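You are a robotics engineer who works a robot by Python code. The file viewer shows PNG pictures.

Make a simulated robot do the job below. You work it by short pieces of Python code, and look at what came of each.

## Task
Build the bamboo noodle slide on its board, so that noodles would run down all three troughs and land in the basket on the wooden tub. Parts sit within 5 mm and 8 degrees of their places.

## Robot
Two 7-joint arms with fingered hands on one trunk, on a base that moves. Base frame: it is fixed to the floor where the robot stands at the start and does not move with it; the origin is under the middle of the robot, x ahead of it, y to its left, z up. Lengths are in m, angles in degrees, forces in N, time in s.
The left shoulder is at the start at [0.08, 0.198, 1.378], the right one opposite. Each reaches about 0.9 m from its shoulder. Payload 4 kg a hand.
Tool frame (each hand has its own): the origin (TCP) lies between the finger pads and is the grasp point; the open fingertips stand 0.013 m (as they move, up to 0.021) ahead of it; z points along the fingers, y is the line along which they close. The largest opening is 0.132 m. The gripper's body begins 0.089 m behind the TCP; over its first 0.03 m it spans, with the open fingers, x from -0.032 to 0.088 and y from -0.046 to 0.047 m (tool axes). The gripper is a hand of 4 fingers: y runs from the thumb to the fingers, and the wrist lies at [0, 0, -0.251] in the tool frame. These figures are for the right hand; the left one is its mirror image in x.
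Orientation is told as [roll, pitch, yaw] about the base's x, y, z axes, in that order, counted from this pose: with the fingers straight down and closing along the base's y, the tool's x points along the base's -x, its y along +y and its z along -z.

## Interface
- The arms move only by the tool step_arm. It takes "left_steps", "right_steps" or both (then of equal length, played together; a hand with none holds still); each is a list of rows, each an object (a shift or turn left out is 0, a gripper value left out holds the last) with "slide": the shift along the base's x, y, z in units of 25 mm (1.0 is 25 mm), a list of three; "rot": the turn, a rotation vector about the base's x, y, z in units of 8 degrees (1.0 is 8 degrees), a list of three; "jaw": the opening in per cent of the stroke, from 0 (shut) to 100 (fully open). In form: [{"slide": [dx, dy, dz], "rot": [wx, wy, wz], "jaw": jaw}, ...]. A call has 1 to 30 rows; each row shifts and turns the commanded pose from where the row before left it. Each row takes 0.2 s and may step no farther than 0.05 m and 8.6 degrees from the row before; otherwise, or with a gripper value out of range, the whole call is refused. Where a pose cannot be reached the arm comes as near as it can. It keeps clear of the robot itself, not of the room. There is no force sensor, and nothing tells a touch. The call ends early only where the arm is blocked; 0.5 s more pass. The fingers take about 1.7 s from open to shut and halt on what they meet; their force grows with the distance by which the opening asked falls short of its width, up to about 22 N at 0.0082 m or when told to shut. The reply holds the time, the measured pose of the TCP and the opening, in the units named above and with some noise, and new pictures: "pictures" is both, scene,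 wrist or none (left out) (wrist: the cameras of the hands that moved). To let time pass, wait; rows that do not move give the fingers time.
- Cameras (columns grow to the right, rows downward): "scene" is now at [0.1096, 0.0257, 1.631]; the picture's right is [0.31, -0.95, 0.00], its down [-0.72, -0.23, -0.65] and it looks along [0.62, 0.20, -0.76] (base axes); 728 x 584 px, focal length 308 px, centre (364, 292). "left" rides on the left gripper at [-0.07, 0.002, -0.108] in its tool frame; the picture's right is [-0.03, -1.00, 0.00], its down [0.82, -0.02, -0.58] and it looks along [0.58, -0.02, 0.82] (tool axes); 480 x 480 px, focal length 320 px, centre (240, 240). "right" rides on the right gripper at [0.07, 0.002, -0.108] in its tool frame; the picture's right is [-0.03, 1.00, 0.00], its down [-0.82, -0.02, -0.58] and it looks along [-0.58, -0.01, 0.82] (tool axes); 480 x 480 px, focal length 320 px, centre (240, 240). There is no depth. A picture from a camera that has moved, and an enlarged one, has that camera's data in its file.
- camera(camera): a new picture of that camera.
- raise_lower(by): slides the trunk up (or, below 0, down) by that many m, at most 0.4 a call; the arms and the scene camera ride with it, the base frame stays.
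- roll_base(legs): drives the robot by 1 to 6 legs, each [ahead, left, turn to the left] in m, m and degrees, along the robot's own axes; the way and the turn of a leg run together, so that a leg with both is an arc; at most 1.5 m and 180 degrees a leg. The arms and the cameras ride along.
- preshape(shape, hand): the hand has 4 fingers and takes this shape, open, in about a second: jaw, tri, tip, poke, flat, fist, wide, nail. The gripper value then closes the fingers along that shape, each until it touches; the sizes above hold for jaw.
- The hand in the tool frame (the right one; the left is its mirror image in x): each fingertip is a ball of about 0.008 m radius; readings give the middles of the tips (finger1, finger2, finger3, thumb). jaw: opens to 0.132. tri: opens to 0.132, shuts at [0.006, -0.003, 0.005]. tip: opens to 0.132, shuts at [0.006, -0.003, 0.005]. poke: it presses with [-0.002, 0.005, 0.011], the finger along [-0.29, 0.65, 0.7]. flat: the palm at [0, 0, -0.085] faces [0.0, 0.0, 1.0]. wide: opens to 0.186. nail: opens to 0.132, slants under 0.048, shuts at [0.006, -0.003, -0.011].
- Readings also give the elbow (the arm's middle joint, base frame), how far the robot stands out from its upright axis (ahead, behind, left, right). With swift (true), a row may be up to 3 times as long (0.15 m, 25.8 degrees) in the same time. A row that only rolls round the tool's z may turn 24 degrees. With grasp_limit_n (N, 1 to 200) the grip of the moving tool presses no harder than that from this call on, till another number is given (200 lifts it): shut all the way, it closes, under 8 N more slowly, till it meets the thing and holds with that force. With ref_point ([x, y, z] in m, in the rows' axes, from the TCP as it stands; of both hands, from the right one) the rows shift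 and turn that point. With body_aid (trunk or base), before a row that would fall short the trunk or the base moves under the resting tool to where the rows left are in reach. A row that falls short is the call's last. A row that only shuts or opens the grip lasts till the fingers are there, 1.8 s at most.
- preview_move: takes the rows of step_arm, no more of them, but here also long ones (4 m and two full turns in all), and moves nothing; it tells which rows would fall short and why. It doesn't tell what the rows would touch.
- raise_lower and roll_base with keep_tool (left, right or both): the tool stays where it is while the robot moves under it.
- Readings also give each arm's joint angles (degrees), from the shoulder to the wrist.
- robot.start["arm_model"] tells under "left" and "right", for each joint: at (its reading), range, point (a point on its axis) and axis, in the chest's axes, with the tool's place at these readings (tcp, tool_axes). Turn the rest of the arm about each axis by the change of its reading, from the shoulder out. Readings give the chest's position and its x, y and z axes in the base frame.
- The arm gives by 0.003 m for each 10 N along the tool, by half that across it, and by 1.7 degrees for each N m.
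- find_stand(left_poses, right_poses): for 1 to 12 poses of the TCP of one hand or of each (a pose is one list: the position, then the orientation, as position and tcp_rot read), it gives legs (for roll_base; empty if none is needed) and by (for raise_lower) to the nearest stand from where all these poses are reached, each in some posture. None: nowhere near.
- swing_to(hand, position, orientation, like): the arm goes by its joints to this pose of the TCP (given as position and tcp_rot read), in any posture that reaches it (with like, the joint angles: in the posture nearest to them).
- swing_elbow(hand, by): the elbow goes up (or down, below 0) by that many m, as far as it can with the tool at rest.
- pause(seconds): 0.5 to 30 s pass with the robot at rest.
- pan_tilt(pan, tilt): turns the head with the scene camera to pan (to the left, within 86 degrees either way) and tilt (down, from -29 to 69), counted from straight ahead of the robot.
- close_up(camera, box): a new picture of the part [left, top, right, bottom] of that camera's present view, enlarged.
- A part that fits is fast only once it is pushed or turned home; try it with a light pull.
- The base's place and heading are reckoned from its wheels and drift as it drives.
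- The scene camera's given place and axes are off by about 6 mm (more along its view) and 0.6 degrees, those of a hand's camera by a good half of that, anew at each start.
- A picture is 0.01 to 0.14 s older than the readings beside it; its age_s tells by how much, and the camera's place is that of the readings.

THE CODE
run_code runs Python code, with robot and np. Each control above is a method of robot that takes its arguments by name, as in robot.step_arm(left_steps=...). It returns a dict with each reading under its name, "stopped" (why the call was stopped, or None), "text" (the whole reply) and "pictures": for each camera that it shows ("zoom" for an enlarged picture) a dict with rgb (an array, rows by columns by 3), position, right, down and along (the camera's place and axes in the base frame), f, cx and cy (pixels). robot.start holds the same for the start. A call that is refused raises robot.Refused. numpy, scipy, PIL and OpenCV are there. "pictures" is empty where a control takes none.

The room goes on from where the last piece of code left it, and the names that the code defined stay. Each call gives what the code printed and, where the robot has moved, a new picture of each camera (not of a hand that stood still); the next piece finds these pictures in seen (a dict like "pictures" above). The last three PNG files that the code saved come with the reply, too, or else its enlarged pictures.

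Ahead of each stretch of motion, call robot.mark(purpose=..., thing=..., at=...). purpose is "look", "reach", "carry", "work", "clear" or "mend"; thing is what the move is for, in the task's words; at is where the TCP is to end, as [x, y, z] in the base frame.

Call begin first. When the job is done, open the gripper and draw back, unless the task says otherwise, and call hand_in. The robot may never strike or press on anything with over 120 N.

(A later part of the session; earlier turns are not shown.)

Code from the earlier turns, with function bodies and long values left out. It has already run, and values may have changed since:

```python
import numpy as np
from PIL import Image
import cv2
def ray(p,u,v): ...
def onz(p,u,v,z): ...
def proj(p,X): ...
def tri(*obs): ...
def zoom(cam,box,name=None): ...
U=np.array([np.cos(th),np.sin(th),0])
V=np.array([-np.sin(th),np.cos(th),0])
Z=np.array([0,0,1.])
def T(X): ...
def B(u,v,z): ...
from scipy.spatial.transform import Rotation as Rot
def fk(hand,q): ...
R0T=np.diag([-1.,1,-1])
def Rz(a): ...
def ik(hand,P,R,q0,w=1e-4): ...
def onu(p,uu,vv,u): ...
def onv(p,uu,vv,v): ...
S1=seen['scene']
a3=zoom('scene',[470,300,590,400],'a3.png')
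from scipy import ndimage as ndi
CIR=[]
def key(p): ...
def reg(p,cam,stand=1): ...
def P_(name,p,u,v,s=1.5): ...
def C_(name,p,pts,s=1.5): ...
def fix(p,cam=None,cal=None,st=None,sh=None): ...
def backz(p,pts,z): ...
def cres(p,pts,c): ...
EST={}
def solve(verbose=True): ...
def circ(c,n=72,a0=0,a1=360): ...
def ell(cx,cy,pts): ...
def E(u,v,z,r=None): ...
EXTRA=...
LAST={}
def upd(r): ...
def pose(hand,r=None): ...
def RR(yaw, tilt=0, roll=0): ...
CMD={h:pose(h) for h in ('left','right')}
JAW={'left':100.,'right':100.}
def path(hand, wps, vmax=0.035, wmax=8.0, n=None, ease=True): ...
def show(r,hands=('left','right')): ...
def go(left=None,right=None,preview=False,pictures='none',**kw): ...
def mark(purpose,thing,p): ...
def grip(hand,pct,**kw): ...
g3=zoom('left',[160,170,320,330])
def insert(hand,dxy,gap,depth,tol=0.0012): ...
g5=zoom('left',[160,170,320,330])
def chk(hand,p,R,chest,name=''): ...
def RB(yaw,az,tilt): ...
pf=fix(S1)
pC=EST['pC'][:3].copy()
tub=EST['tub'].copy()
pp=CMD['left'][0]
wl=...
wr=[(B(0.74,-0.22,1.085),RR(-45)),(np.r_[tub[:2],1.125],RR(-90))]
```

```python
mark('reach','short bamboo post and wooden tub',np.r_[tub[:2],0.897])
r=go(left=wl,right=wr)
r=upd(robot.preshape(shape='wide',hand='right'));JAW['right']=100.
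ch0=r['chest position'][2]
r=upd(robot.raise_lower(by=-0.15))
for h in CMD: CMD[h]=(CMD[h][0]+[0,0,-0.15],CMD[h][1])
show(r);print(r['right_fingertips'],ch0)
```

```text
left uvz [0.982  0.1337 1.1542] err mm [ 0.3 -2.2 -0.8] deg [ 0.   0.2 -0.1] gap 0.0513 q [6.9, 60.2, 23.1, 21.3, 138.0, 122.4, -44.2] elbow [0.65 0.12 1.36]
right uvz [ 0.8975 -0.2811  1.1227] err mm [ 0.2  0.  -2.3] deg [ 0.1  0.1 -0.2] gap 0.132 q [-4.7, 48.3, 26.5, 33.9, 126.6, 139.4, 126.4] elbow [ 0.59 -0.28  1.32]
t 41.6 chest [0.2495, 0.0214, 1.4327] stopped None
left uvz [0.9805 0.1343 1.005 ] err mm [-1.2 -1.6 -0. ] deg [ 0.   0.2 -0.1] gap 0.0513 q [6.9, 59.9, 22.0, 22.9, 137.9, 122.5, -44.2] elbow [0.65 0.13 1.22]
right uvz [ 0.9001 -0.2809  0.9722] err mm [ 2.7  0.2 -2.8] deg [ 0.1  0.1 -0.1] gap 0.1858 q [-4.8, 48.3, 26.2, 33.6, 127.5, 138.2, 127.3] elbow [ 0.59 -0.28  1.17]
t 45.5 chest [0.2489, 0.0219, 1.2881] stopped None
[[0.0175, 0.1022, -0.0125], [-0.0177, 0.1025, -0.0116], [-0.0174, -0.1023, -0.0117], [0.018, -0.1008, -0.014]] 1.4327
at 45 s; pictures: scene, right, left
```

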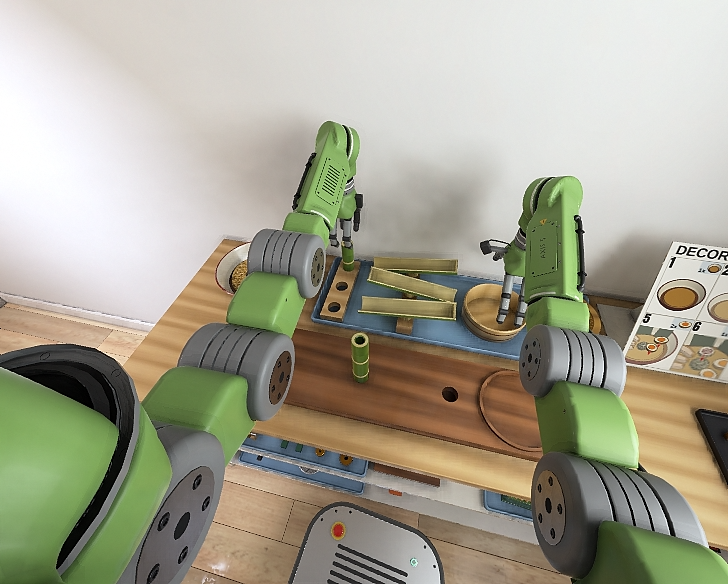

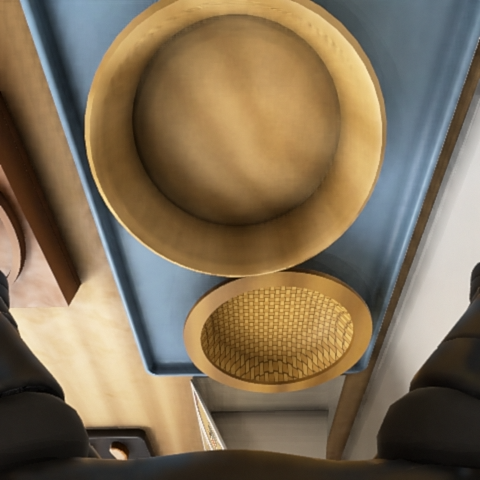

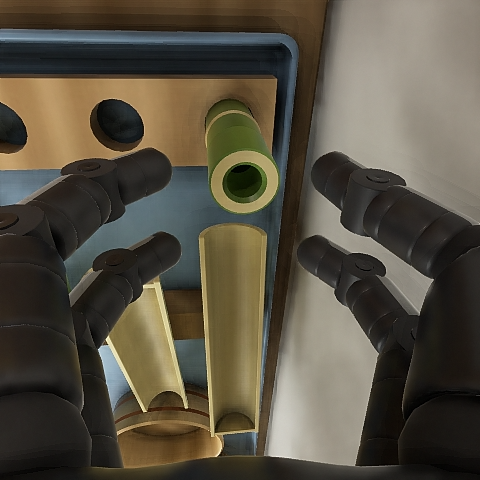

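```python
S7=seen['scene'];R7=seen['right'];L7=seen['left'];reg(S7,'scene');reg(R7,'right');reg(L7,'left')
k1=zoom('scene',[350,248,470,342],'k1.png')
k2=zoom('scene',[335,322,475,415],'k2.png')
k3=zoom('right',[170,230,385,445]);k4=zoom('left',[190,130,300,240]);k5=zoom('left',[95,275,295,475])
Image.fromarray(np.hstack([k3['rgb'],k4['rgb'],k5['rgb']])).save('k3.png')
```

```text
at 45 s; pictures: k1.png, k2.png, k3.png
```

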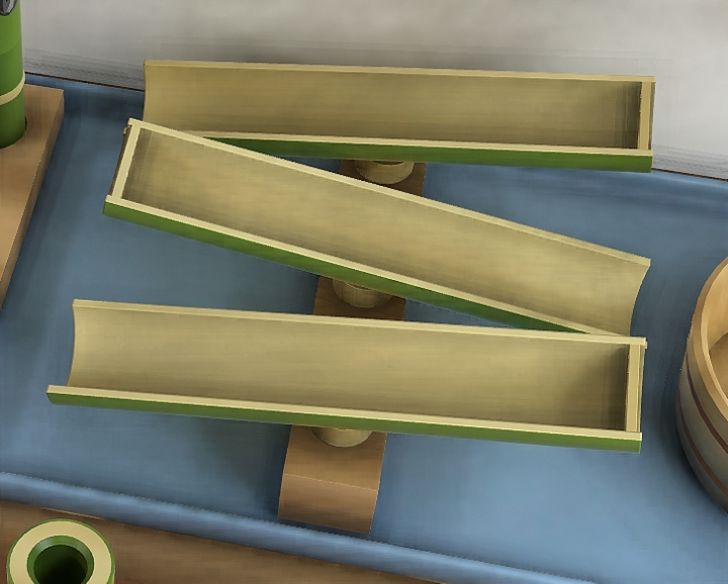

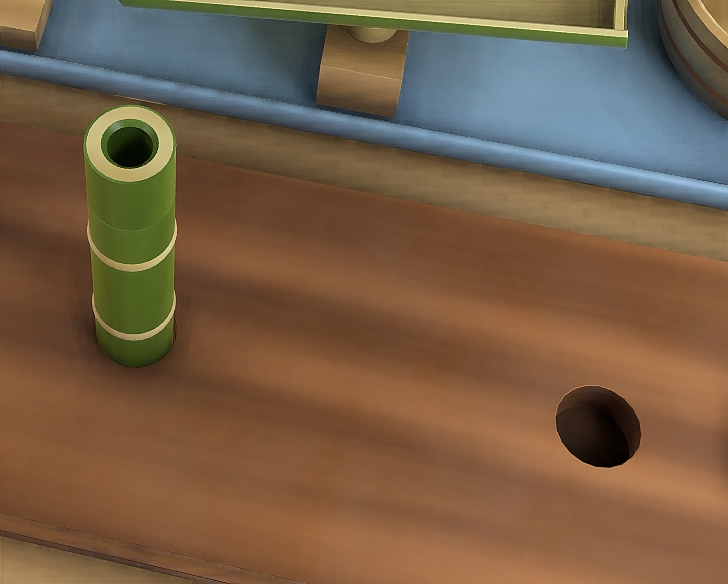

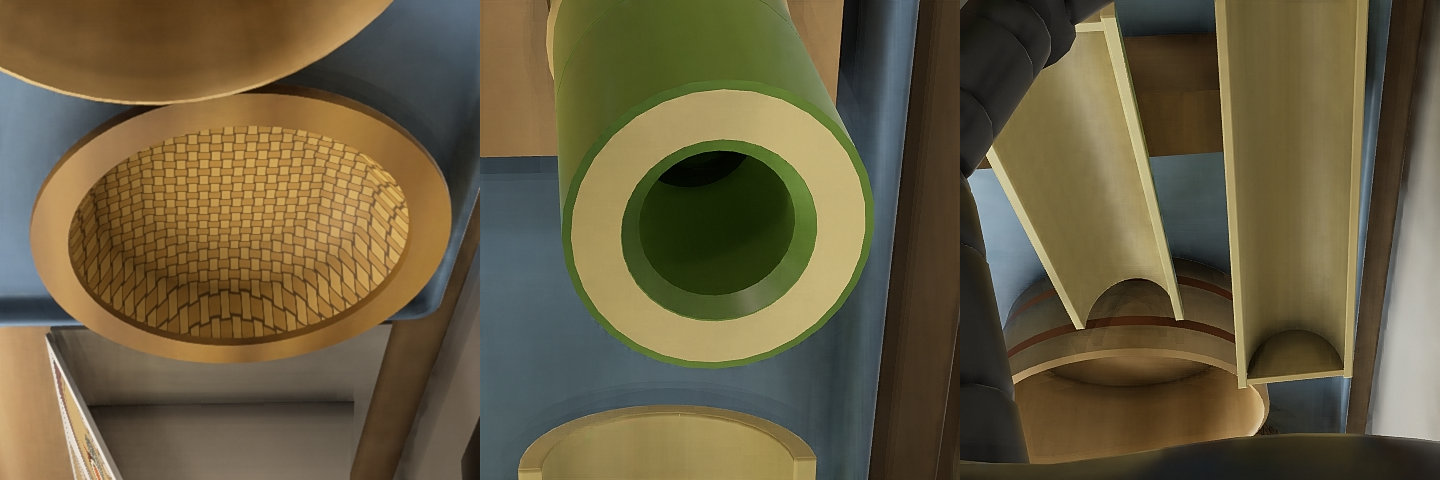

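```python
def edges(p,c,cam=None,search=6,n=60,a0=0,a1=360,minc=6,sig=1.0):
    pf=fix(p,cam);X=circ(c,n,a0,a1);y=proj(pf,X);X2=circ(np.r_[c[:3],c[3]+1e-4],n,a0,a1);X3=circ(c,n,a0+0.1,a1+0.1)
    t=proj(pf,X3)-y;t/=np.linalg.norm(t,axis=1)[:,None];nr=np.c_[t[:,1],-t[:,0]]
    im=ndi.gaussian_filter(p['rgb'].astype(float),(sig,sig,0));H,W=im.shape[:2];out=[]
    ss=np.arange(-search,search+.01,0.25)
    for i in range(n):
        q=y[i]+ss[:,None]*nr[i]
        if q.min()<2 or q[:,0].max()>W-3 or q[:,1].max()>H-3: continue
        pr=np.stack([ndi.map_coordinates(im[...,k],[q[:,1]-.5,q[:,0]-.5],order=1) for k in range(3)],1)
        g=np.linalg.norm(np.gradient(pr,axis=0),axis=1)*4;j=g.argmax()
        if g[j]>minc and 0<j<len(ss)-1: out.append(q[j])
    return np.array(out)
def over(p,circles=(),pts=(),cam=None,scale=1):
    im=np.ascontiguousarray(p['rgb'].copy());pf=fix(p,cam)
    if scale!=1: im=cv2.resize(im,None,fx=scale,fy=scale,interpolation=cv2.INTER_CUBIC)
    for c in circles:
        for q in proj(pf,circ(c,90)):
            if np.abs(q).max()<5000: cv2.circle(im,(int(q[0]*scale),int(q[1]*scale)),1,(255,0,255),-1)
    for q in pts: cv2.circle(im,(int(q[0]*scale),int(q[1]*scale)),2,(0,255,255),-1)
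    return im
et=edges(R7,EST['tub'],search=7)
k6=zoom('scene',[455,270,560,455])
Image.fromarray(over(R7,[EST['tub'],EST['bask']],et,scale=2)).save('o1.png')
Image.fromarray(over(k6,[EST['tub'],EST['ring']])).save('o2.png')
```

```text
at 45 s; pictures: o1.png, o2.png
```

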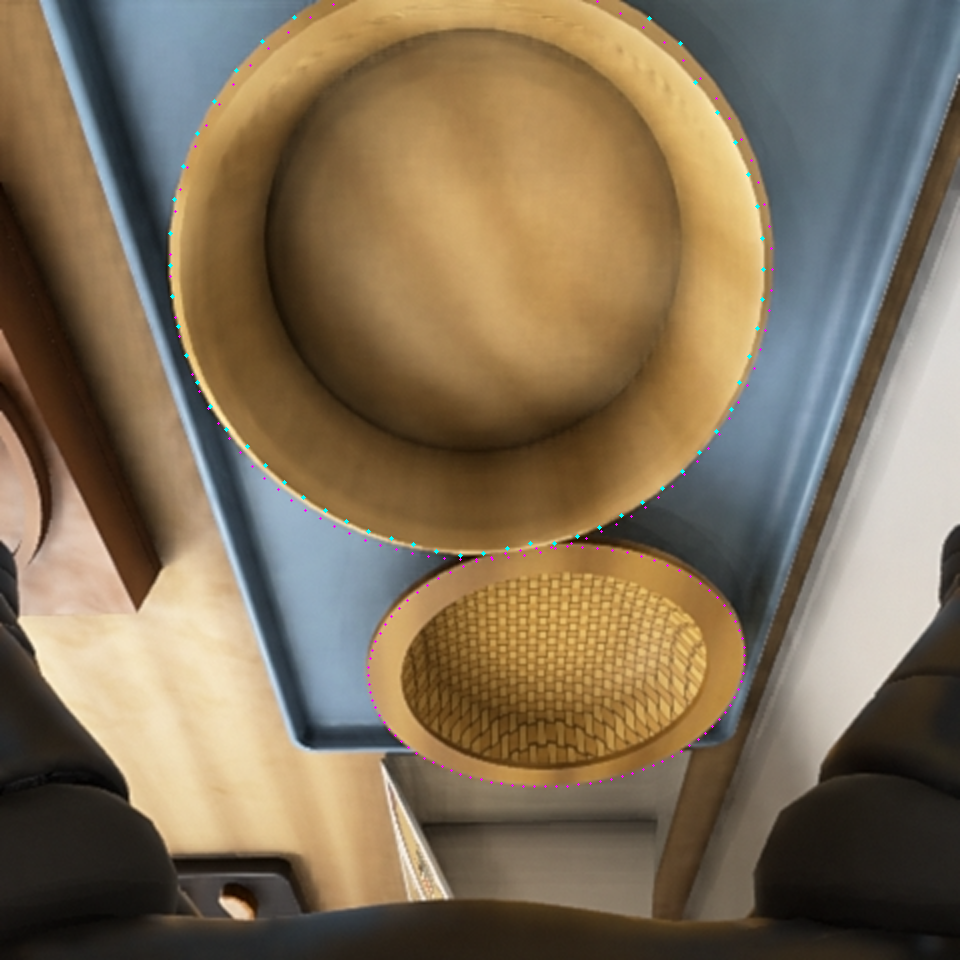

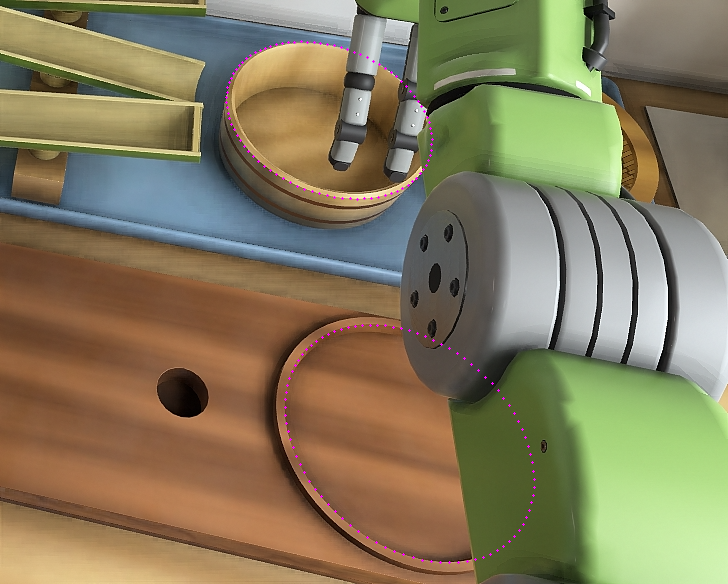

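```python
for n,u,v in [('tf_of',145,60),('tf_cf',655,76),('tf_cn',653,154),('tm_cf',129,118),('tm_cn',104,202),('tm_of',650,259),('tn_of',73,299),('tn_on',48,392),('tn_cf',647,338),('tn_cn',642,439),('rk_l',283,475),('rk_r',378,490),('prk_br',64,90)]: P_(n,k1,u,v,2)
for n,u,v in [('tm_on',1076,330),('tm_of',1184,319),('tf_cn',1238,388),('tf_cf',1352,377)]: P_(n,k5,u-960,v,2)
EST['qB']=E(.651,.016,1.035,.0168);C_('qB',k2,[(84,143),(130,104),(176,143),(130,183)]);EXTRA.append(lambda e:[(e['qB'][3]-e['pA'][3])/1e-4,(e['qB'][2]-e['pB'][2]+0.0007)/7e-4])
C_('h3',k2,[(556,420),(594,385),(641,432),(603,468)])
C_('pC',k4,np.array([(562,228),(600,127),(720,80),(832,120),(875,219),(830,324),(718,368),(608,331)])-[480,0],2)
C_('tub',R7,np.array([(294,17),(236,70),(197,133),(174,199),(170,265),(178,326),(211,408),(250,455),(303,501),(393,544),(484,554),(578,537),(662,491),(716,433),(762,345),(774,260),(760,150),(720,85),(650,18)])/2,0.8)
C_('bask',k3,[(31,232),(60,168),(130,120),(270,94),(370,112),(430,155),(451,212),(420,288),(340,343),(240,363),(140,347),(65,300)],2.5)
P_('bd_br',R7,69,306,0.8)
solve(['pC','qB','h3','tub','bask','ring']+[n for n in EST if n[0]=='t' or n[:2]=='rk'])
pC=EST['pC'][:3].copy();tub=EST['tub'].copy()
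```

```text
pt prk_fr ('scene', 1) [-5.9  1.1]
  cir h1 ('scene', 1) 2.9
cost 107.4 stand {0: array([ 0.0014, -0.0002,  0.0004])}
scene [ 1.4 -1.4  0.2] [-0.15 -0.19 -0.1 ]
left [-0.   1.9  3.2] [-0.   -0.05 -0.05]
right [0.2 0.7 0.2] [-0.01  0.36 -0.29]
rk_l [ 0.7986 -0.0403  0.894 ] [] sd [1.7 1.  2.9]
rk_r [ 0.7993 -0.0801  0.8938] [] sd [2.  1.  3.1]
tf_cf [ 1.0145 -0.173   0.9493] [] sd [0.9 0.7 1.8]
tf_cn [ 0.9626 -0.1732  0.9499] [] sd [0.8 0.7 1.8]
tf_of [1.0092 0.0629 0.9151] [] sd [3.8 2.4 4.8]
tm_cf [0.9321 0.0559 0.9519] [] sd [3.1 2.1 4.3]
tm_cn [0.8818 0.0548 0.9502] [] sd [0.8 0.6 1.9]
tm_of [ 0.9363 -0.1815  0.9126] [] sd [0.8 0.7 1.8]
tm_on [ 0.8842 -0.1815  0.9128] [] sd [0.9 1.6 2. ]
tn_cf [ 0.8579 -0.1741  0.9503] [] sd [0.7 0.7 1.8]
tn_cn [ 0.8064 -0.1744  0.9508] [] sd [0.7 0.6 1.8]
tn_of [0.8546 0.0623 0.9137] [] sd [2.6 1.8 4.3]
tn_on [0.8044 0.0616 0.9122] [] sd [2.2 1.6 4.1]
bask [ 0.9312 -0.4588  0.8943] [0.0856] sd [1.  1.  1.9 0.4]
h3 [ 0.6528 -0.1833  0.8821] [0.0178] sd [0.5 0.5 1.7 0.1]
pC [0.9858 0.1362 0.9733] [0.0169] sd [0.6 0.5 1.8 0.1]
qB [0.652  0.0178 1.0345] [0.0168] sd [0.8 0.8 1.9 0.1]
ring [ 0.6537 -0.3289  0.8889] [0.0785] sd [0.8 0.8 1.8 0.3]
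tub [ 0.898  -0.2801  0.9148] [0.0803] sd [0.6 0.5 1.7 0.3]
at 45 s; pictures: none, as the robot has not moved
```

```python
gC=np.r_[pC[:2],0.937]-0.0005*U+0.0016*V
gT=np.r_[tub[:2],0.9025]-0.002*U+0.002*Z
r=go(left=[(gC+[0,0,0.04]-0.003*U,None),(gC,None)],right=[(gT+[0,0,0.04],None),(gT,None)],vmax=0.02)
r=upd(robot.step_arm(left_steps=[{'jaw':0}],right_steps=[{'jaw':0}],grasp_limit_n=15));JAW['left']=JAW['right']=0.
show(r);print(r['left_fingertips'],r['right_fingertips'])
k7=zoom('scene',[455,225,555,350],'k7.png')
```

```text
left uvz [0.9841 0.1362 0.9404] err mm [-1.2 -1.7  3.4] deg [ 0.   0.2 -0.1] gap 0.0513 q [7.1, 60.3, 12.5, 24.6, 144.0, 111.5, -38.5] elbow [0.65 0.13 1.19]
right uvz [ 0.8955 -0.2808  0.9031] err mm [-0.5 -0.7 -1.4] deg [ 0.1  0.1 -0.2] gap 0.1858 q [-4.8, 47.5, 16.5, 37.3, 135.5, 126.3, 135.4] elbow [ 0.59 -0.28  1.13]
t 47.8 chest [0.2488, 0.0218, 1.2881] stopped None
left uvz [0.9837 0.1359 0.9399] err mm [-1.6 -1.9  2.9] deg [-0.1  0.5  0.1] gap 0.0137 q [7.1, 61.0, 11.8, 24.2, 144.1, 111.3, -38.3] elbow [0.65 0.13 1.19]
right uvz [ 0.8964 -0.2819  0.9061] err mm [ 0.4 -1.8  1.6] deg [ 0.1 -0.  -0.1] gap 0.1554 q [-4.8, 47.4, 16.8, 37.3, 135.3, 126.5, 135.2] elbow [ 0.58 -0.28  1.13]
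t 50.3 chest [0.2485, 0.0218, 1.2882] stopped None
[[-0.0183, 0.0106, 0.0038], [0.0184, 0.0104, 0.0034], [0.0172, -0.0121, 0.0048], [-0.0201, -0.0122, 0.0032]] [[0.0179, 0.0841, -0.001], [-0.0185, 0.0834, -0.001], [-0.0175, -0.0839, -0.0014], [0.0198, -0.083, -0.0012]]
at 50 s; pictures: scene, right, left, k7.png
```

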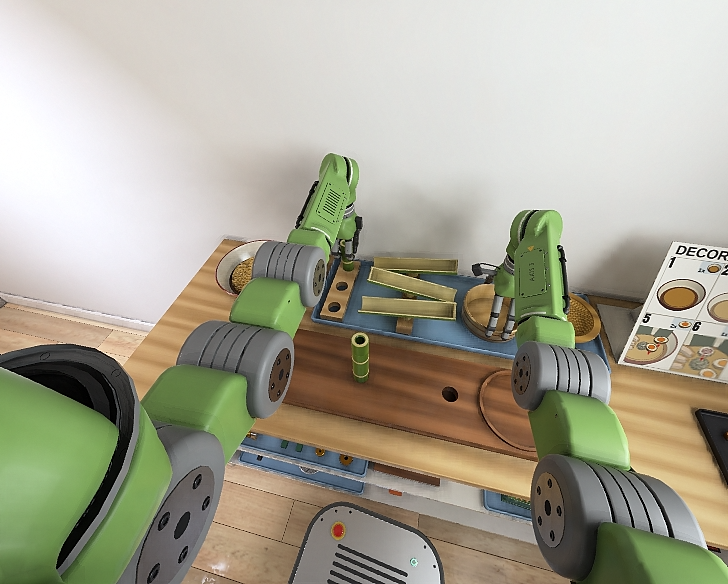

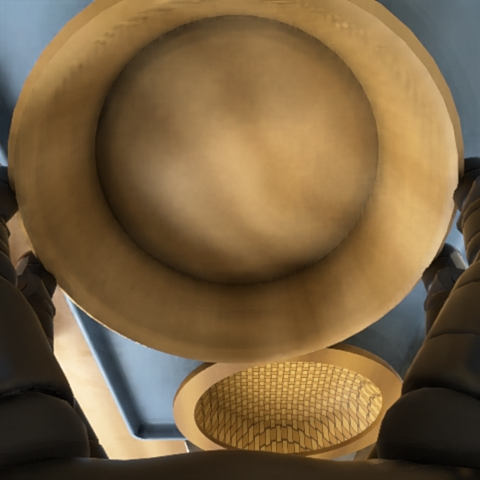

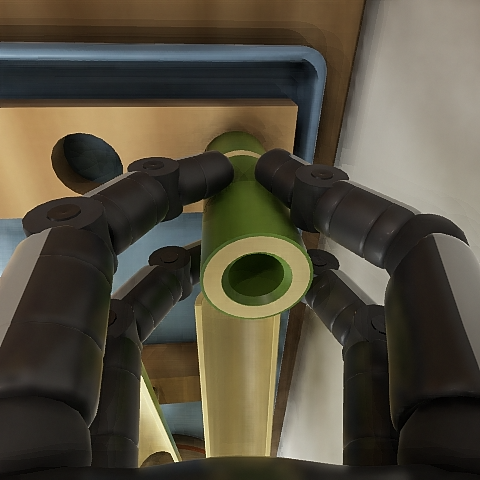

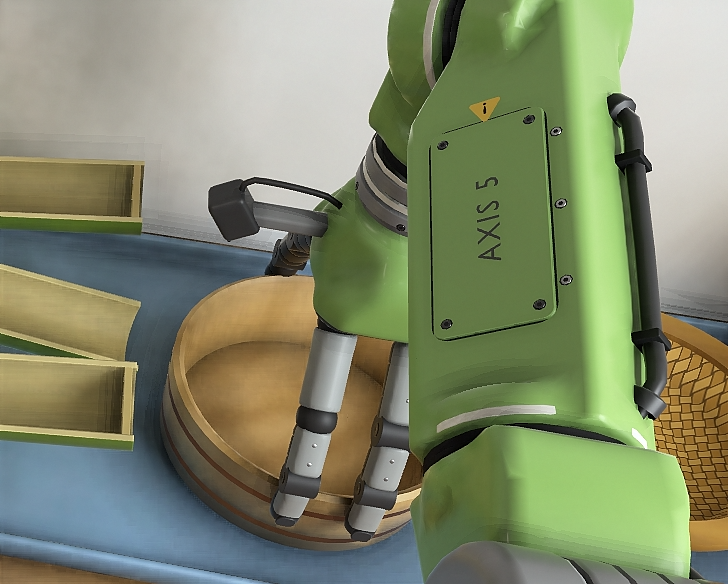

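```python
ring=EST['ring'].copy();pR=pose('right')[0];offT=tub[:2]-pR[:2];p0=CMD['right'][0]
aim=np.r_[ring[:2]-offT,0.946]
wp=[(p0+[0,0,0.025],None),(p0+[0,0,0.046]-0.025*U,None),(B(0.74,-0.315,0.952),None),(aim,None)]
r_=go(right=wp,preview=True)
mark('carry','wooden tub',np.r_[aim[:2],0.929])
if 'every row' in r_['text']:
    r=go(right=wp,vmax=0.028);print(r['right_fingertips'])
    k8=zoom('scene',[455,340,585,470],'k8.png')
```

```text
10 rows: every row is in reach
right fingertips at the last pose, as now bent (base frame): [[0.801, -0.006, 0.947], [0.814, -0.039, 0.947], [0.659, -0.104, 0.947], [0.645, -0.07, 0.947]]
right uvz [ 0.6519 -0.3325  0.9469] err mm [-0.2 -1.8  0.9] deg [0. 0. 0.] gap 0.1544 q [3.6, -31.9, 86.8, 61.8, 110.4, 159.0, 101.9] elbow [ 0.36 -0.29  1.1 ]
t 53.9 chest [0.2481, 0.0214, 1.3032] stopped None
[[0.0178, 0.0831, -0.0012], [-0.0185, 0.0834, -0.001], [-0.0175, -0.0839, -0.0014], [0.0198, -0.083, -0.0012]]
at 54 s; pictures: scene, right, k8.png
```

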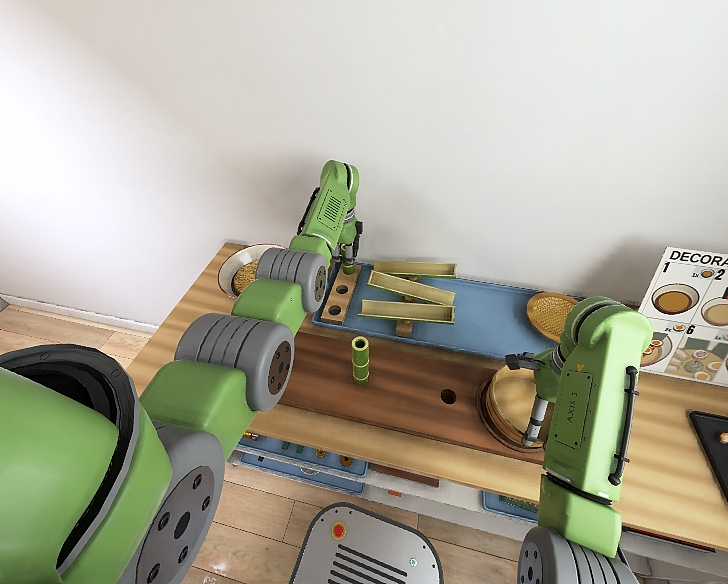

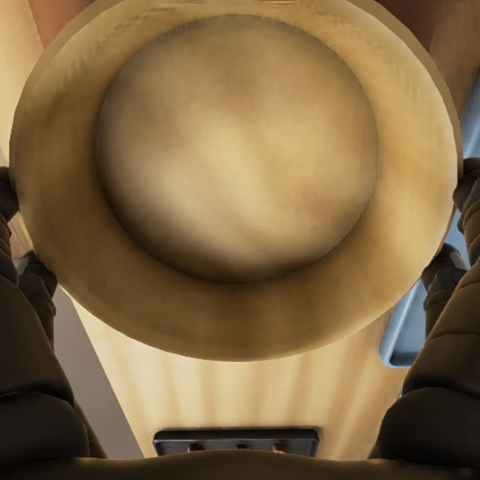

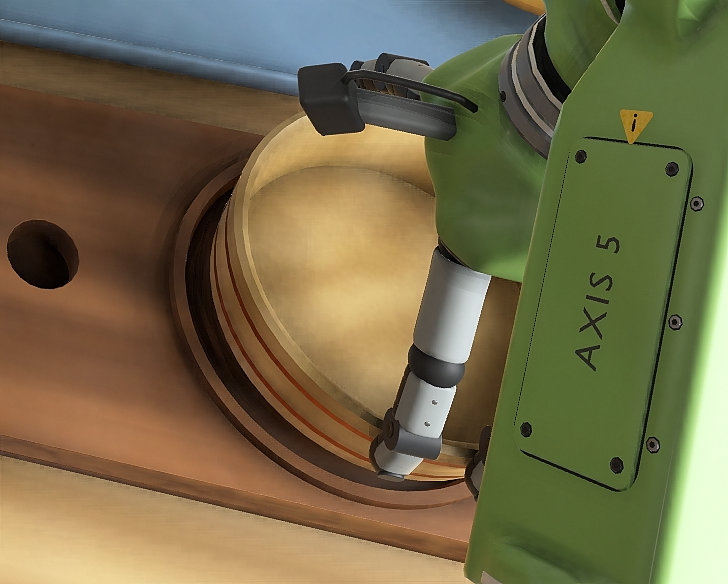

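```python
show(r,['left'])
R8=seen['right'];reg(R8,'right');reg(k8,'scene')
pm=pose('right')[0];tn=np.r_[tub[:3]+pm-pR,tub[3]]
EST['tub2']=tn.copy()
C_('tub2',R8,[(57,30),(25,82),(9,150),(24,235),(75,303),(150,346),(240,361),(330,343),(400,298),(463,160),(450,90),(410,24)],1)
C_('tub2',k8,[(300,112),(255,150),(230,200),(226,240),(245,300),(290,368),(345,420),(450,458)],2.5)
C_('ring',k8,[(235,178),(200,215),(185,265),(195,320),(235,385),(290,440),(350,478),(420,497)],2.5)
C_('h3',k8,[(7,250),(37,220),(79,259),(49,289)])
EXTRA.append(lambda e:(e['tub2'][3]-e['tub'][3])/2e-4)
print('expected',T(tn[:3]));solve(['tub2','ring','h3'])
Image.fromarray(over(k8,[EST['tub2'],EST['ring'],np.r_[EST['tub2'][:2],EST['tub2'][2]-0.056,0.075]])).save('o1.png')
Image.fromarray(over(R8,[EST['tub2']])).save('o2.png')
```

```text
left uvz [0.9824 0.1358 0.9401] err mm [-2.9 -2.1  3.1] deg [-0.1  0.5  0.1] gap 0.0136 q [7.1, 64.4, 0.4, 32.1, 144.1, 111.2, -38.3] elbow [0.65 0.13 1.19]
t 53.9 chest [0.2481, 0.0214, 1.3032] stopped None
expected [ 0.6534 -0.3307  0.9556]
  pt prk_fr ('scene', 1) [-5.9  1. ]
  cir h1 ('scene', 1) 2.9
  cir ring ('scene', 1) 4.4
cost 122.7 stand {0: array([ 0.0015, -0.0004,  0.0007])}
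scene [ 1.6 -1.6  0.3] [-0.15 -0.2  -0.1 ]
left [-0.   2.   3.2] [ 0.   -0.04 -0.07]
right [-0.4  0.7  0.3] [-0.03  0.46 -0.27]
h3 [ 0.6529 -0.1833  0.8822] [0.0178] sd [0.4 0.4 1.7 0.1]
ring [ 0.6543 -0.3293  0.8889] [0.0784] sd [0.7 0.7 1.8 0.3]
tub2 [ 0.6519 -0.3309  0.9527] [0.0803] sd [0.7 0.6 1.8 0.3]
at 54 s; pictures: o1.png, o2.png
```

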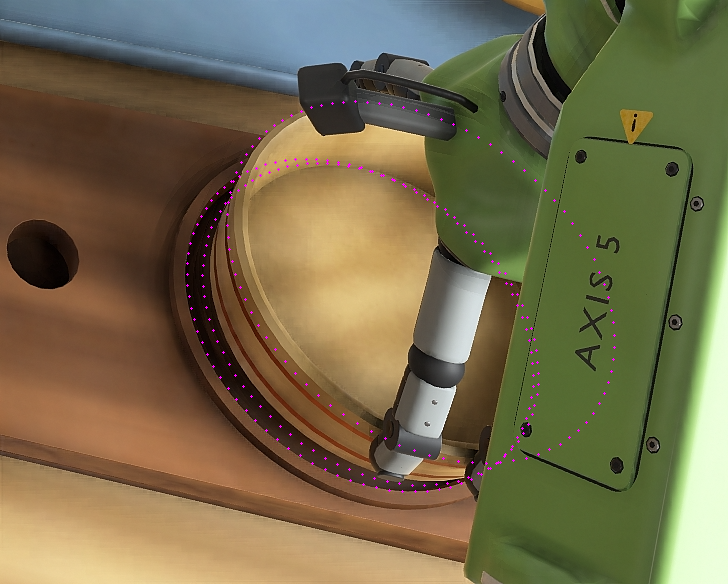

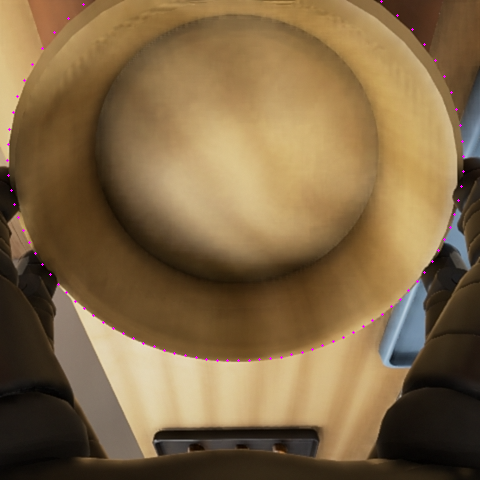

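```python
CIR[:]=[o for o in CIR if not (o[0]=='ring' and o[1] is k8)]
c0=CMD['right'][0]+0.0012*U+0.0016*V
r=go(right=[(c0+[0,0,-0.005],None),(np.r_[c0[:2],0.9255],None)],vmax=0.007)
print(r['right_fingertips'])
k9=zoom('scene',[455,340,585,470],'k9.png')
```

```text
right uvz [ 0.6542 -0.3303  0.9267] err mm [ 0.9 -1.1  1.2] deg [-0.1 -0.1 -0.1] gap 0.1545 q [3.1, -30.8, 81.9, 63.9, 115.1, 153.6, 107.1] elbow [ 0.36 -0.29  1.08]
t 55.2 chest [0.2468, 0.0202, 1.3047] stopped None
[[0.0178, 0.0831, -0.0012], [-0.0185, 0.0834, -0.001], [-0.0175, -0.0839, -0.0014], [0.0183, -0.0842, -0.0013]]
at 55 s; pictures: scene, right, k9.png
```

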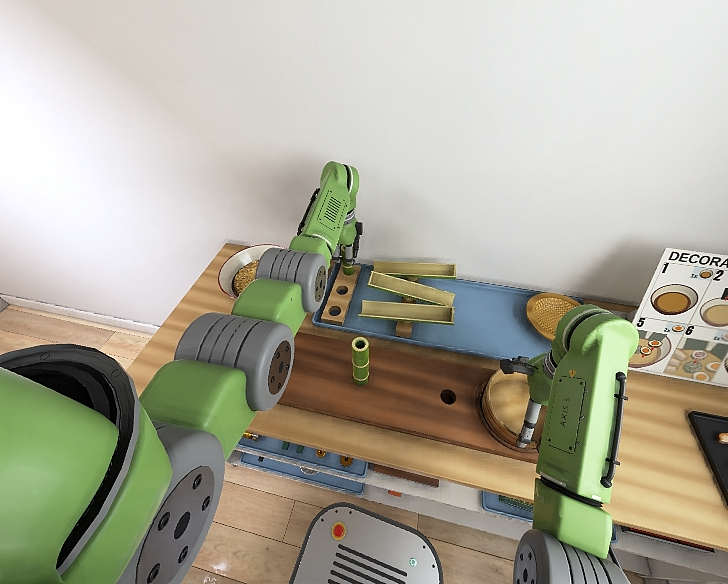

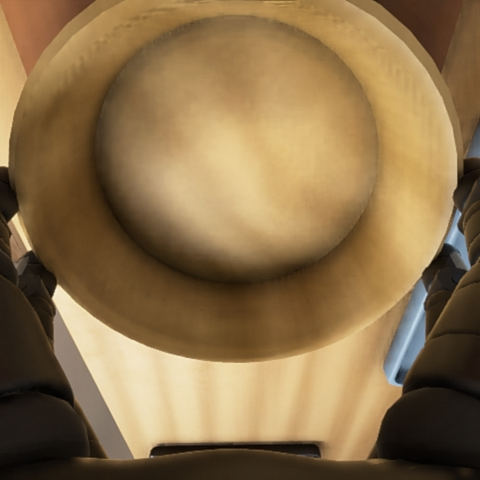

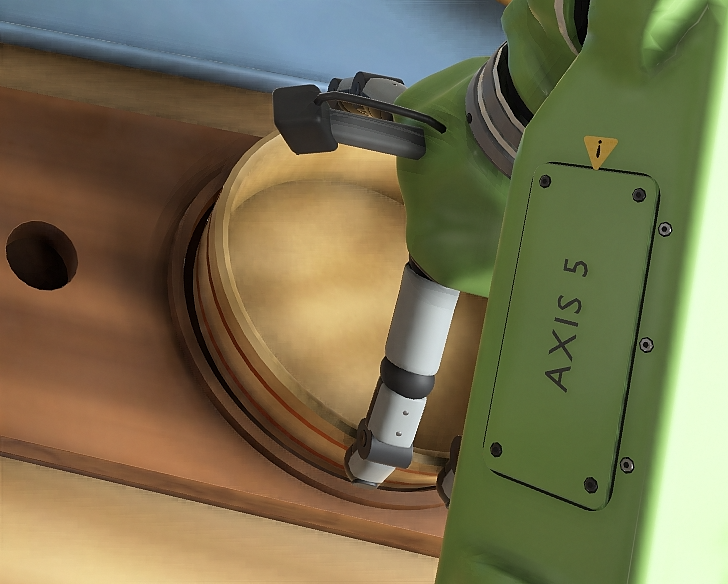

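```python
mark('clear','wooden tub',B(0.66,-0.335,0.96))
r=grip('right',100);print(r['right_fingertips'])
k9=zoom('scene',[455,340,585,470],'k9.png')
bk=EST['bask'].copy();Rb=RB(-30,-30,9)
tipz=-0.006
gK=np.r_[bk[:2],0.890]-Rb[:,2]*tipz
hov=gK+[0,0,0.045]-0.003*U
pp=CMD['right'][0]
wp=[(pp+[0,0,0.028]+0.005*U,None),(B(0.79,-0.385,0.975),RB(-58,-30,5)),(hov,Rb)]
r_=go(right=wp,preview=True);r_=go(right=wp+[(gK,Rb)],preview=True)
```

```text
grip 0.1843 t 56.9 [ 0.6533 -0.3296  0.9251] None
[[0.0179, 0.1021, -0.0137], [-0.0181, 0.1022, -0.0128], [-0.0178, -0.1012, -0.013], [0.0184, -0.1, -0.0143]]
11 rows: every row is in reach
right fingertips at the last pose, as now bent (base frame): [[1.028, 0.037, 0.939], [1.063, 0.032, 0.945], [1.037, -0.17, 0.945], [1.002, -0.164, 0.94]]
12 rows: every row is in reach
right fingertips at the last pose, as now bent (base frame): [[1.031, 0.038, 0.894], [1.066, 0.033, 0.9], [1.04, -0.169, 0.9], [1.005, -0.162, 0.895]]
at 57 s; pictures: scene, right, k9.png
```

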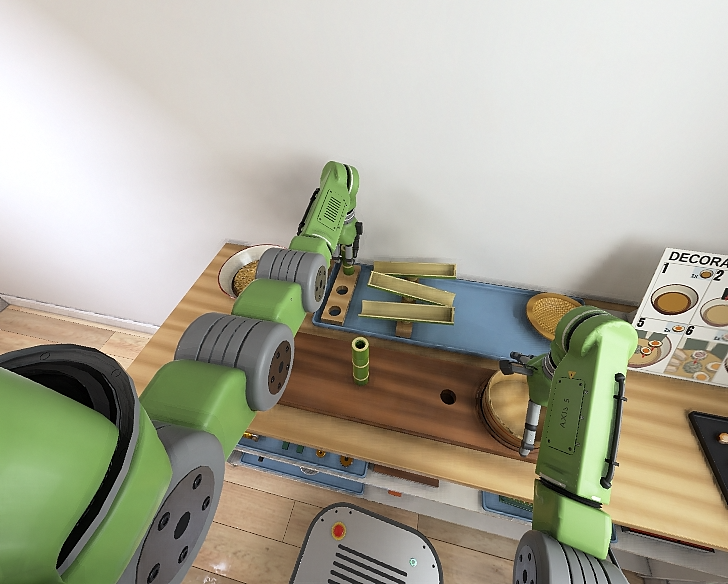

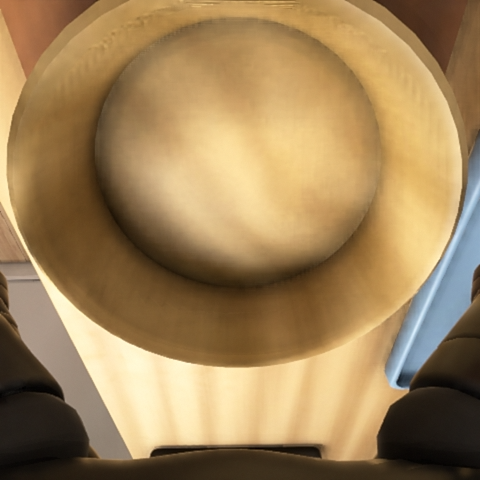

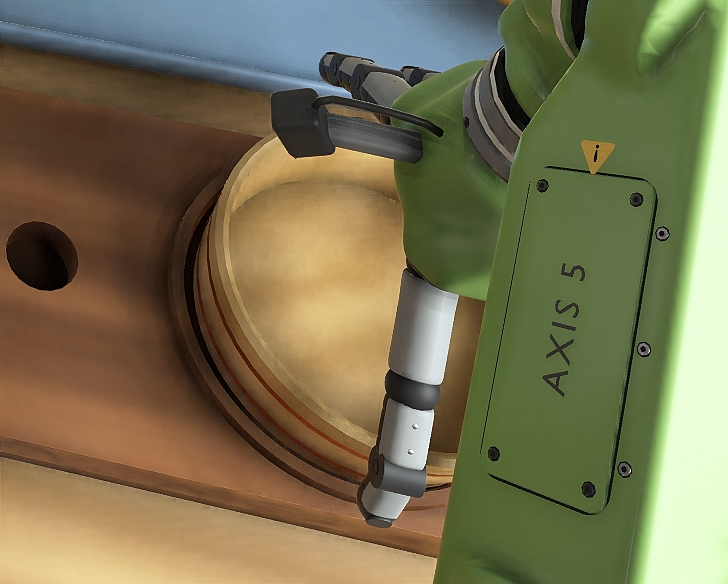

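```python
R9=seen['right'];reg(R9,'right');reg(k9,'scene')
mark('reach','basket',gK)
r=go(right=wp);show(r,['left'])
R10=seen['right'] if False else robot.camera(camera='right')['pictures']['right'];reg(R10,'right')
m1=zoom('scene',[500,240,660,370],'m1.png')
Image.fromarray(over(R10,[EST['bask']],scale=2)).save('o1.png')
```

```text
right uvz [ 0.9324 -0.4583  0.9273] err mm [ 3.3  0.9 -1.8] deg [-0.1  0.   0.1] gap 0.1843 q [9.9, 56.5, 18.0, 19.2, 145.9, 102.0, 73.4] elbow [ 0.6  -0.36  1.2 ]
t 59.8 chest [0.2485, 0.0209, 1.3] stopped None
left uvz [0.9828 0.1357 0.9398] err mm [-2.5 -2.1  2.8] deg [-0.1  0.6  0.1] gap 0.0134 q [7.1, 64.5, -0.8, 34.4, 143.1, 113.1, -39.3] elbow [0.65 0.12 1.18]
t 59.8 chest [0.2485, 0.0209, 1.3] stopped None
at 60 s; pictures: scene, right, m1.png, o1.png
```

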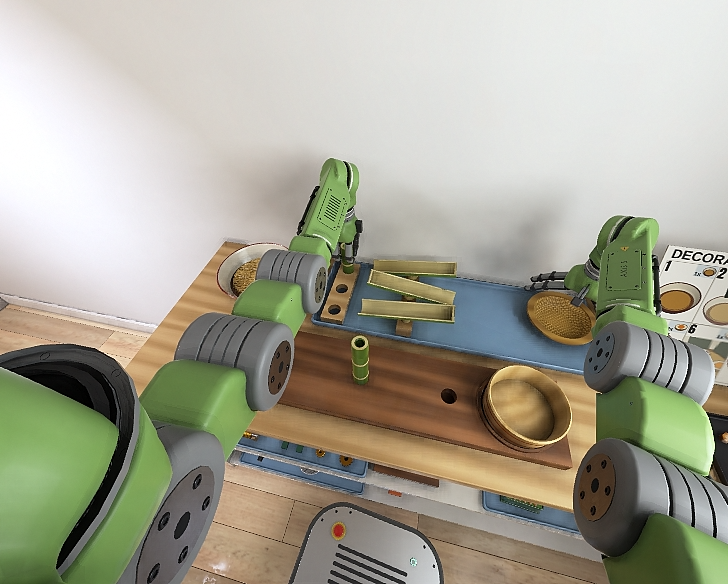

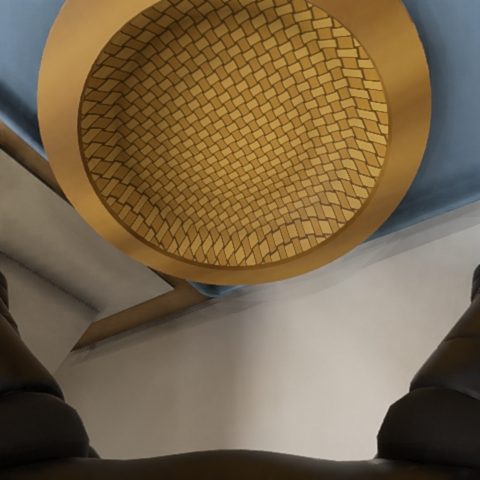

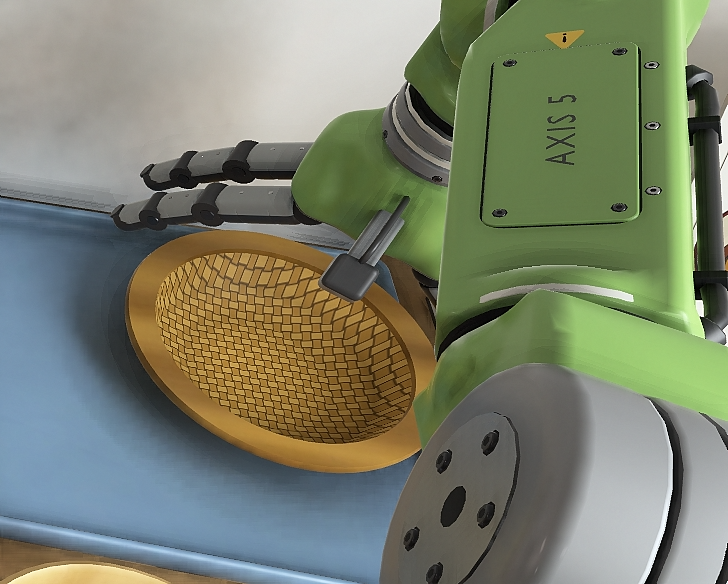

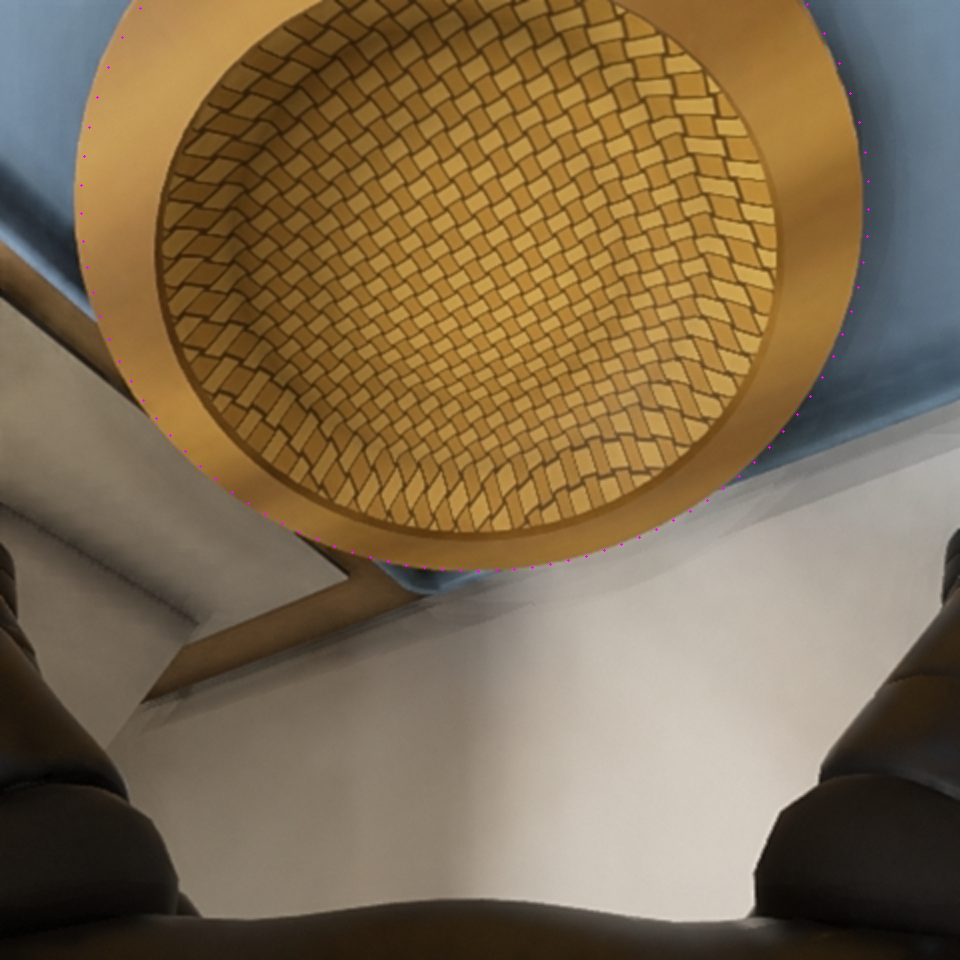

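```python
reg(m1,'scene')
m2=zoom('scene',[465,355,585,465],'m2.png')
eb=edges(R10,EST['bask'],search=5,minc=5);C_('bask',R10,eb,0.8)
et=edges(R9,np.r_[EST['ring'][:2],0.937,0.0803],search=6,minc=10)
EST['tub3']=np.r_[EST['ring'][:2],0.937,0.0803]
Image.fromarray(np.hstack([over(R10,[],eb),over(R9,[EST['tub3']],et)])).save('o1.png')
Image.fromarray(over(m2,[EST['tub3'],EST['ring']])).save('o2.png')
```

```text
at 60 s; pictures: m2.png, o1.png, o2.png
```

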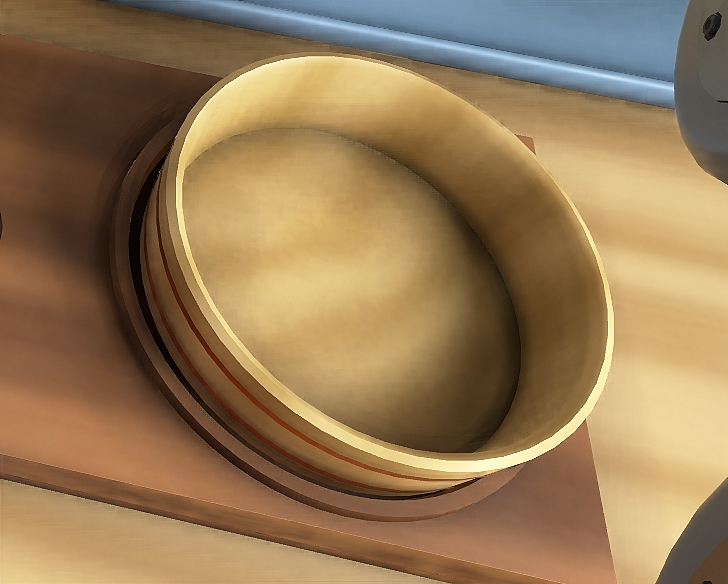

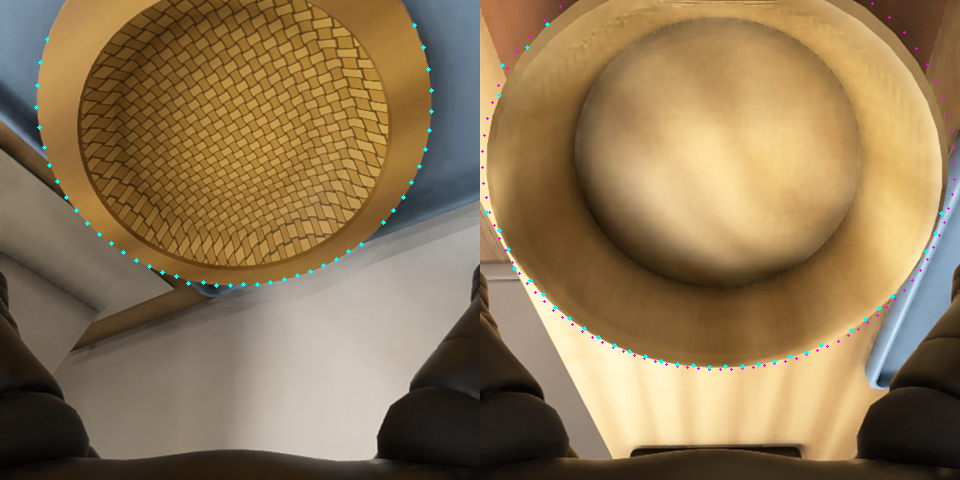

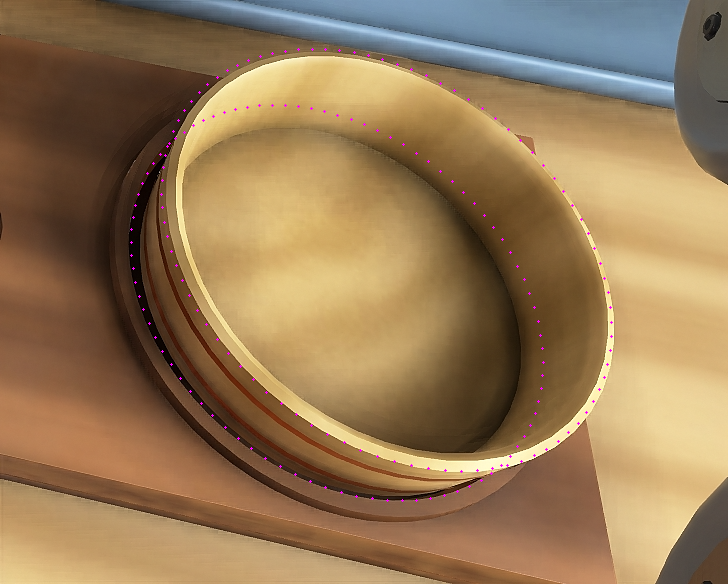

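```python
C_('tub3',R9,et,0.8);C_('tub3',m2,[(166,190),(185,120),(235,70),(315,52),(410,70),(500,126),(570,203),(607,280),(614,335),(595,402),(545,453),(465,472),(380,460),(300,420),(225,350),(180,265)],2)
C_('tub3',R9,[(466,160),(452,85),(420,35)],1)
EXTRA.append(lambda e:(e['tub3'][3]-e['tub'][3])/2e-4)
solve(['bask','tub3','ring','h3'])
bk=EST['bask'].copy()
gK=np.r_[bk[:2],0.8895]-Rb[:,2]*tipz
c0=gK-0.0025*U-0.0007*V+0.001*Z
r=go(right=[(c0,Rb)],vmax=0.016)
r=grip('right',0,grasp_limit_n=12);show(r);print(r['right_fingertips'])
m3=zoom('scene',[500,250,640,370],'m3.png')
```

```text
pt prk_fr ('scene', 1) [-5.9  1.1]
  cir h1 ('scene', 1) 2.9
  cir tub3 ('right', 1) 2.1
  cir tub3 ('right', 1) 1.9
cost 137.4 stand {0: array([ 0.0011, -0.0001,  0.0002])}
scene [ 0.8 -1.9  0.5] [-0.18 -0.15 -0.09]
left [0.1 1.8 3.4] [ 0.   -0.07 -0.04]
right [-0.1  0.7  0.6] [-0.01  0.44 -0.24]
bask [ 0.931  -0.4594  0.894 ] [0.0857] sd [0.7 0.6 1.7 0.3]
h3 [ 0.6528 -0.1833  0.8819] [0.0178] sd [0.4 0.4 1.7 0.1]
ring [ 0.6536 -0.329   0.8887] [0.0785] sd [0.8 0.7 1.8 0.3]
tub3 [ 0.654  -0.33    0.9349] [0.0802] sd [0.7 0.6 1.7 0.3]
right uvz [ 0.9289 -0.4605  0.884 ] err mm [-0.4  0.  -0.6] deg [-0.1  0.   0.1] gap 0.1843 q [10.1, 57.4, 12.3, 19.6, 148.4, 96.3, 75.9] elbow [ 0.6  -0.36  1.18]
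t 61.8 chest [0.2497, 0.0211, 1.2899] stopped None
grip 0.1652 t 63.1 [ 0.9287 -0.4609  0.8843] None
left uvz [0.9827 0.1356 0.9401] err mm [-2.6 -2.3  3.1] deg [-0.1  0.6 -0. ] gap 0.0137 q [7.1, 64.7, -0.9, 35.8, 142.0, 115.4, -40.5] elbow [0.65 0.13 1.18]
right uvz [ 0.9287 -0.4609  0.8843] err mm [-0.6 -0.3 -0.3] deg [-0.2  0.1  0.1] gap 0.1652 q [10.1, 57.5, 12.2, 19.5, 148.3, 96.3, 75.9] elbow [ 0.6  -0.36  1.18]
t 63.1 chest [0.2496, 0.021, 1.2899] stopped None
[[0.0184, 0.0939, -0.0087], [-0.0182, 0.0932, -0.0063], [-0.0183, -0.0895, -0.003], [0.0183, -0.0897, -0.005]]
at 63 s; pictures: scene, right, m3.png
```

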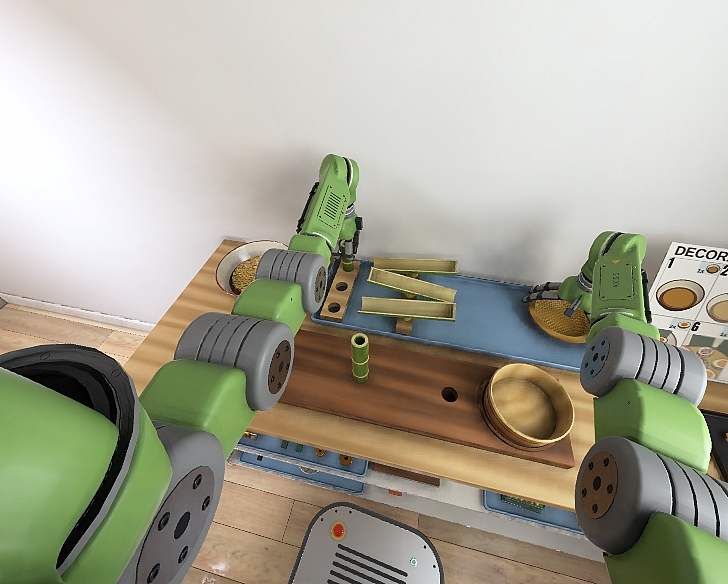

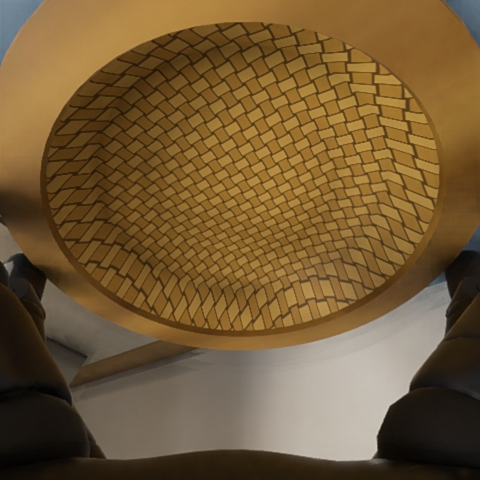

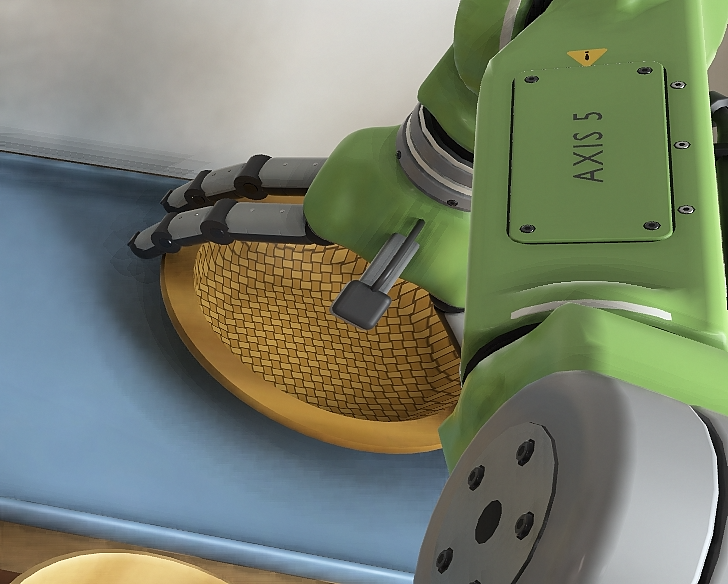

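```python
R11=seen['right'];reg(R11,'right');pK=pose('right')
mark('carry','basket',np.r_[EST['tub3'][:2],0.93])
r=go(right=[(CMD['right'][0]+[0,0,0.022]-0.003*U,None)],vmax=0.008);print(r['right_fingertips'])
m3=zoom('scene',[500,250,640,370],'m3.png')
```

```text
right uvz [ 0.9276 -0.46    0.906 ] err mm [ 1.3  0.6 -0.6] deg [-0.   0.1  0.1] gap 0.1634 q [10.1, 54.4, 18.2, 20.6, 146.1, 101.5, 73.3] elbow [ 0.59 -0.36  1.17]
t 64.4 chest [0.2498, 0.0211, 1.2899] stopped None
[[0.0184, 0.0921, -0.0074], [-0.0182, 0.0906, -0.0057], [-0.0183, -0.086, -0.0034], [0.0191, -0.0871, -0.0027]]
at 64 s; pictures: scene, right, m3.png
```

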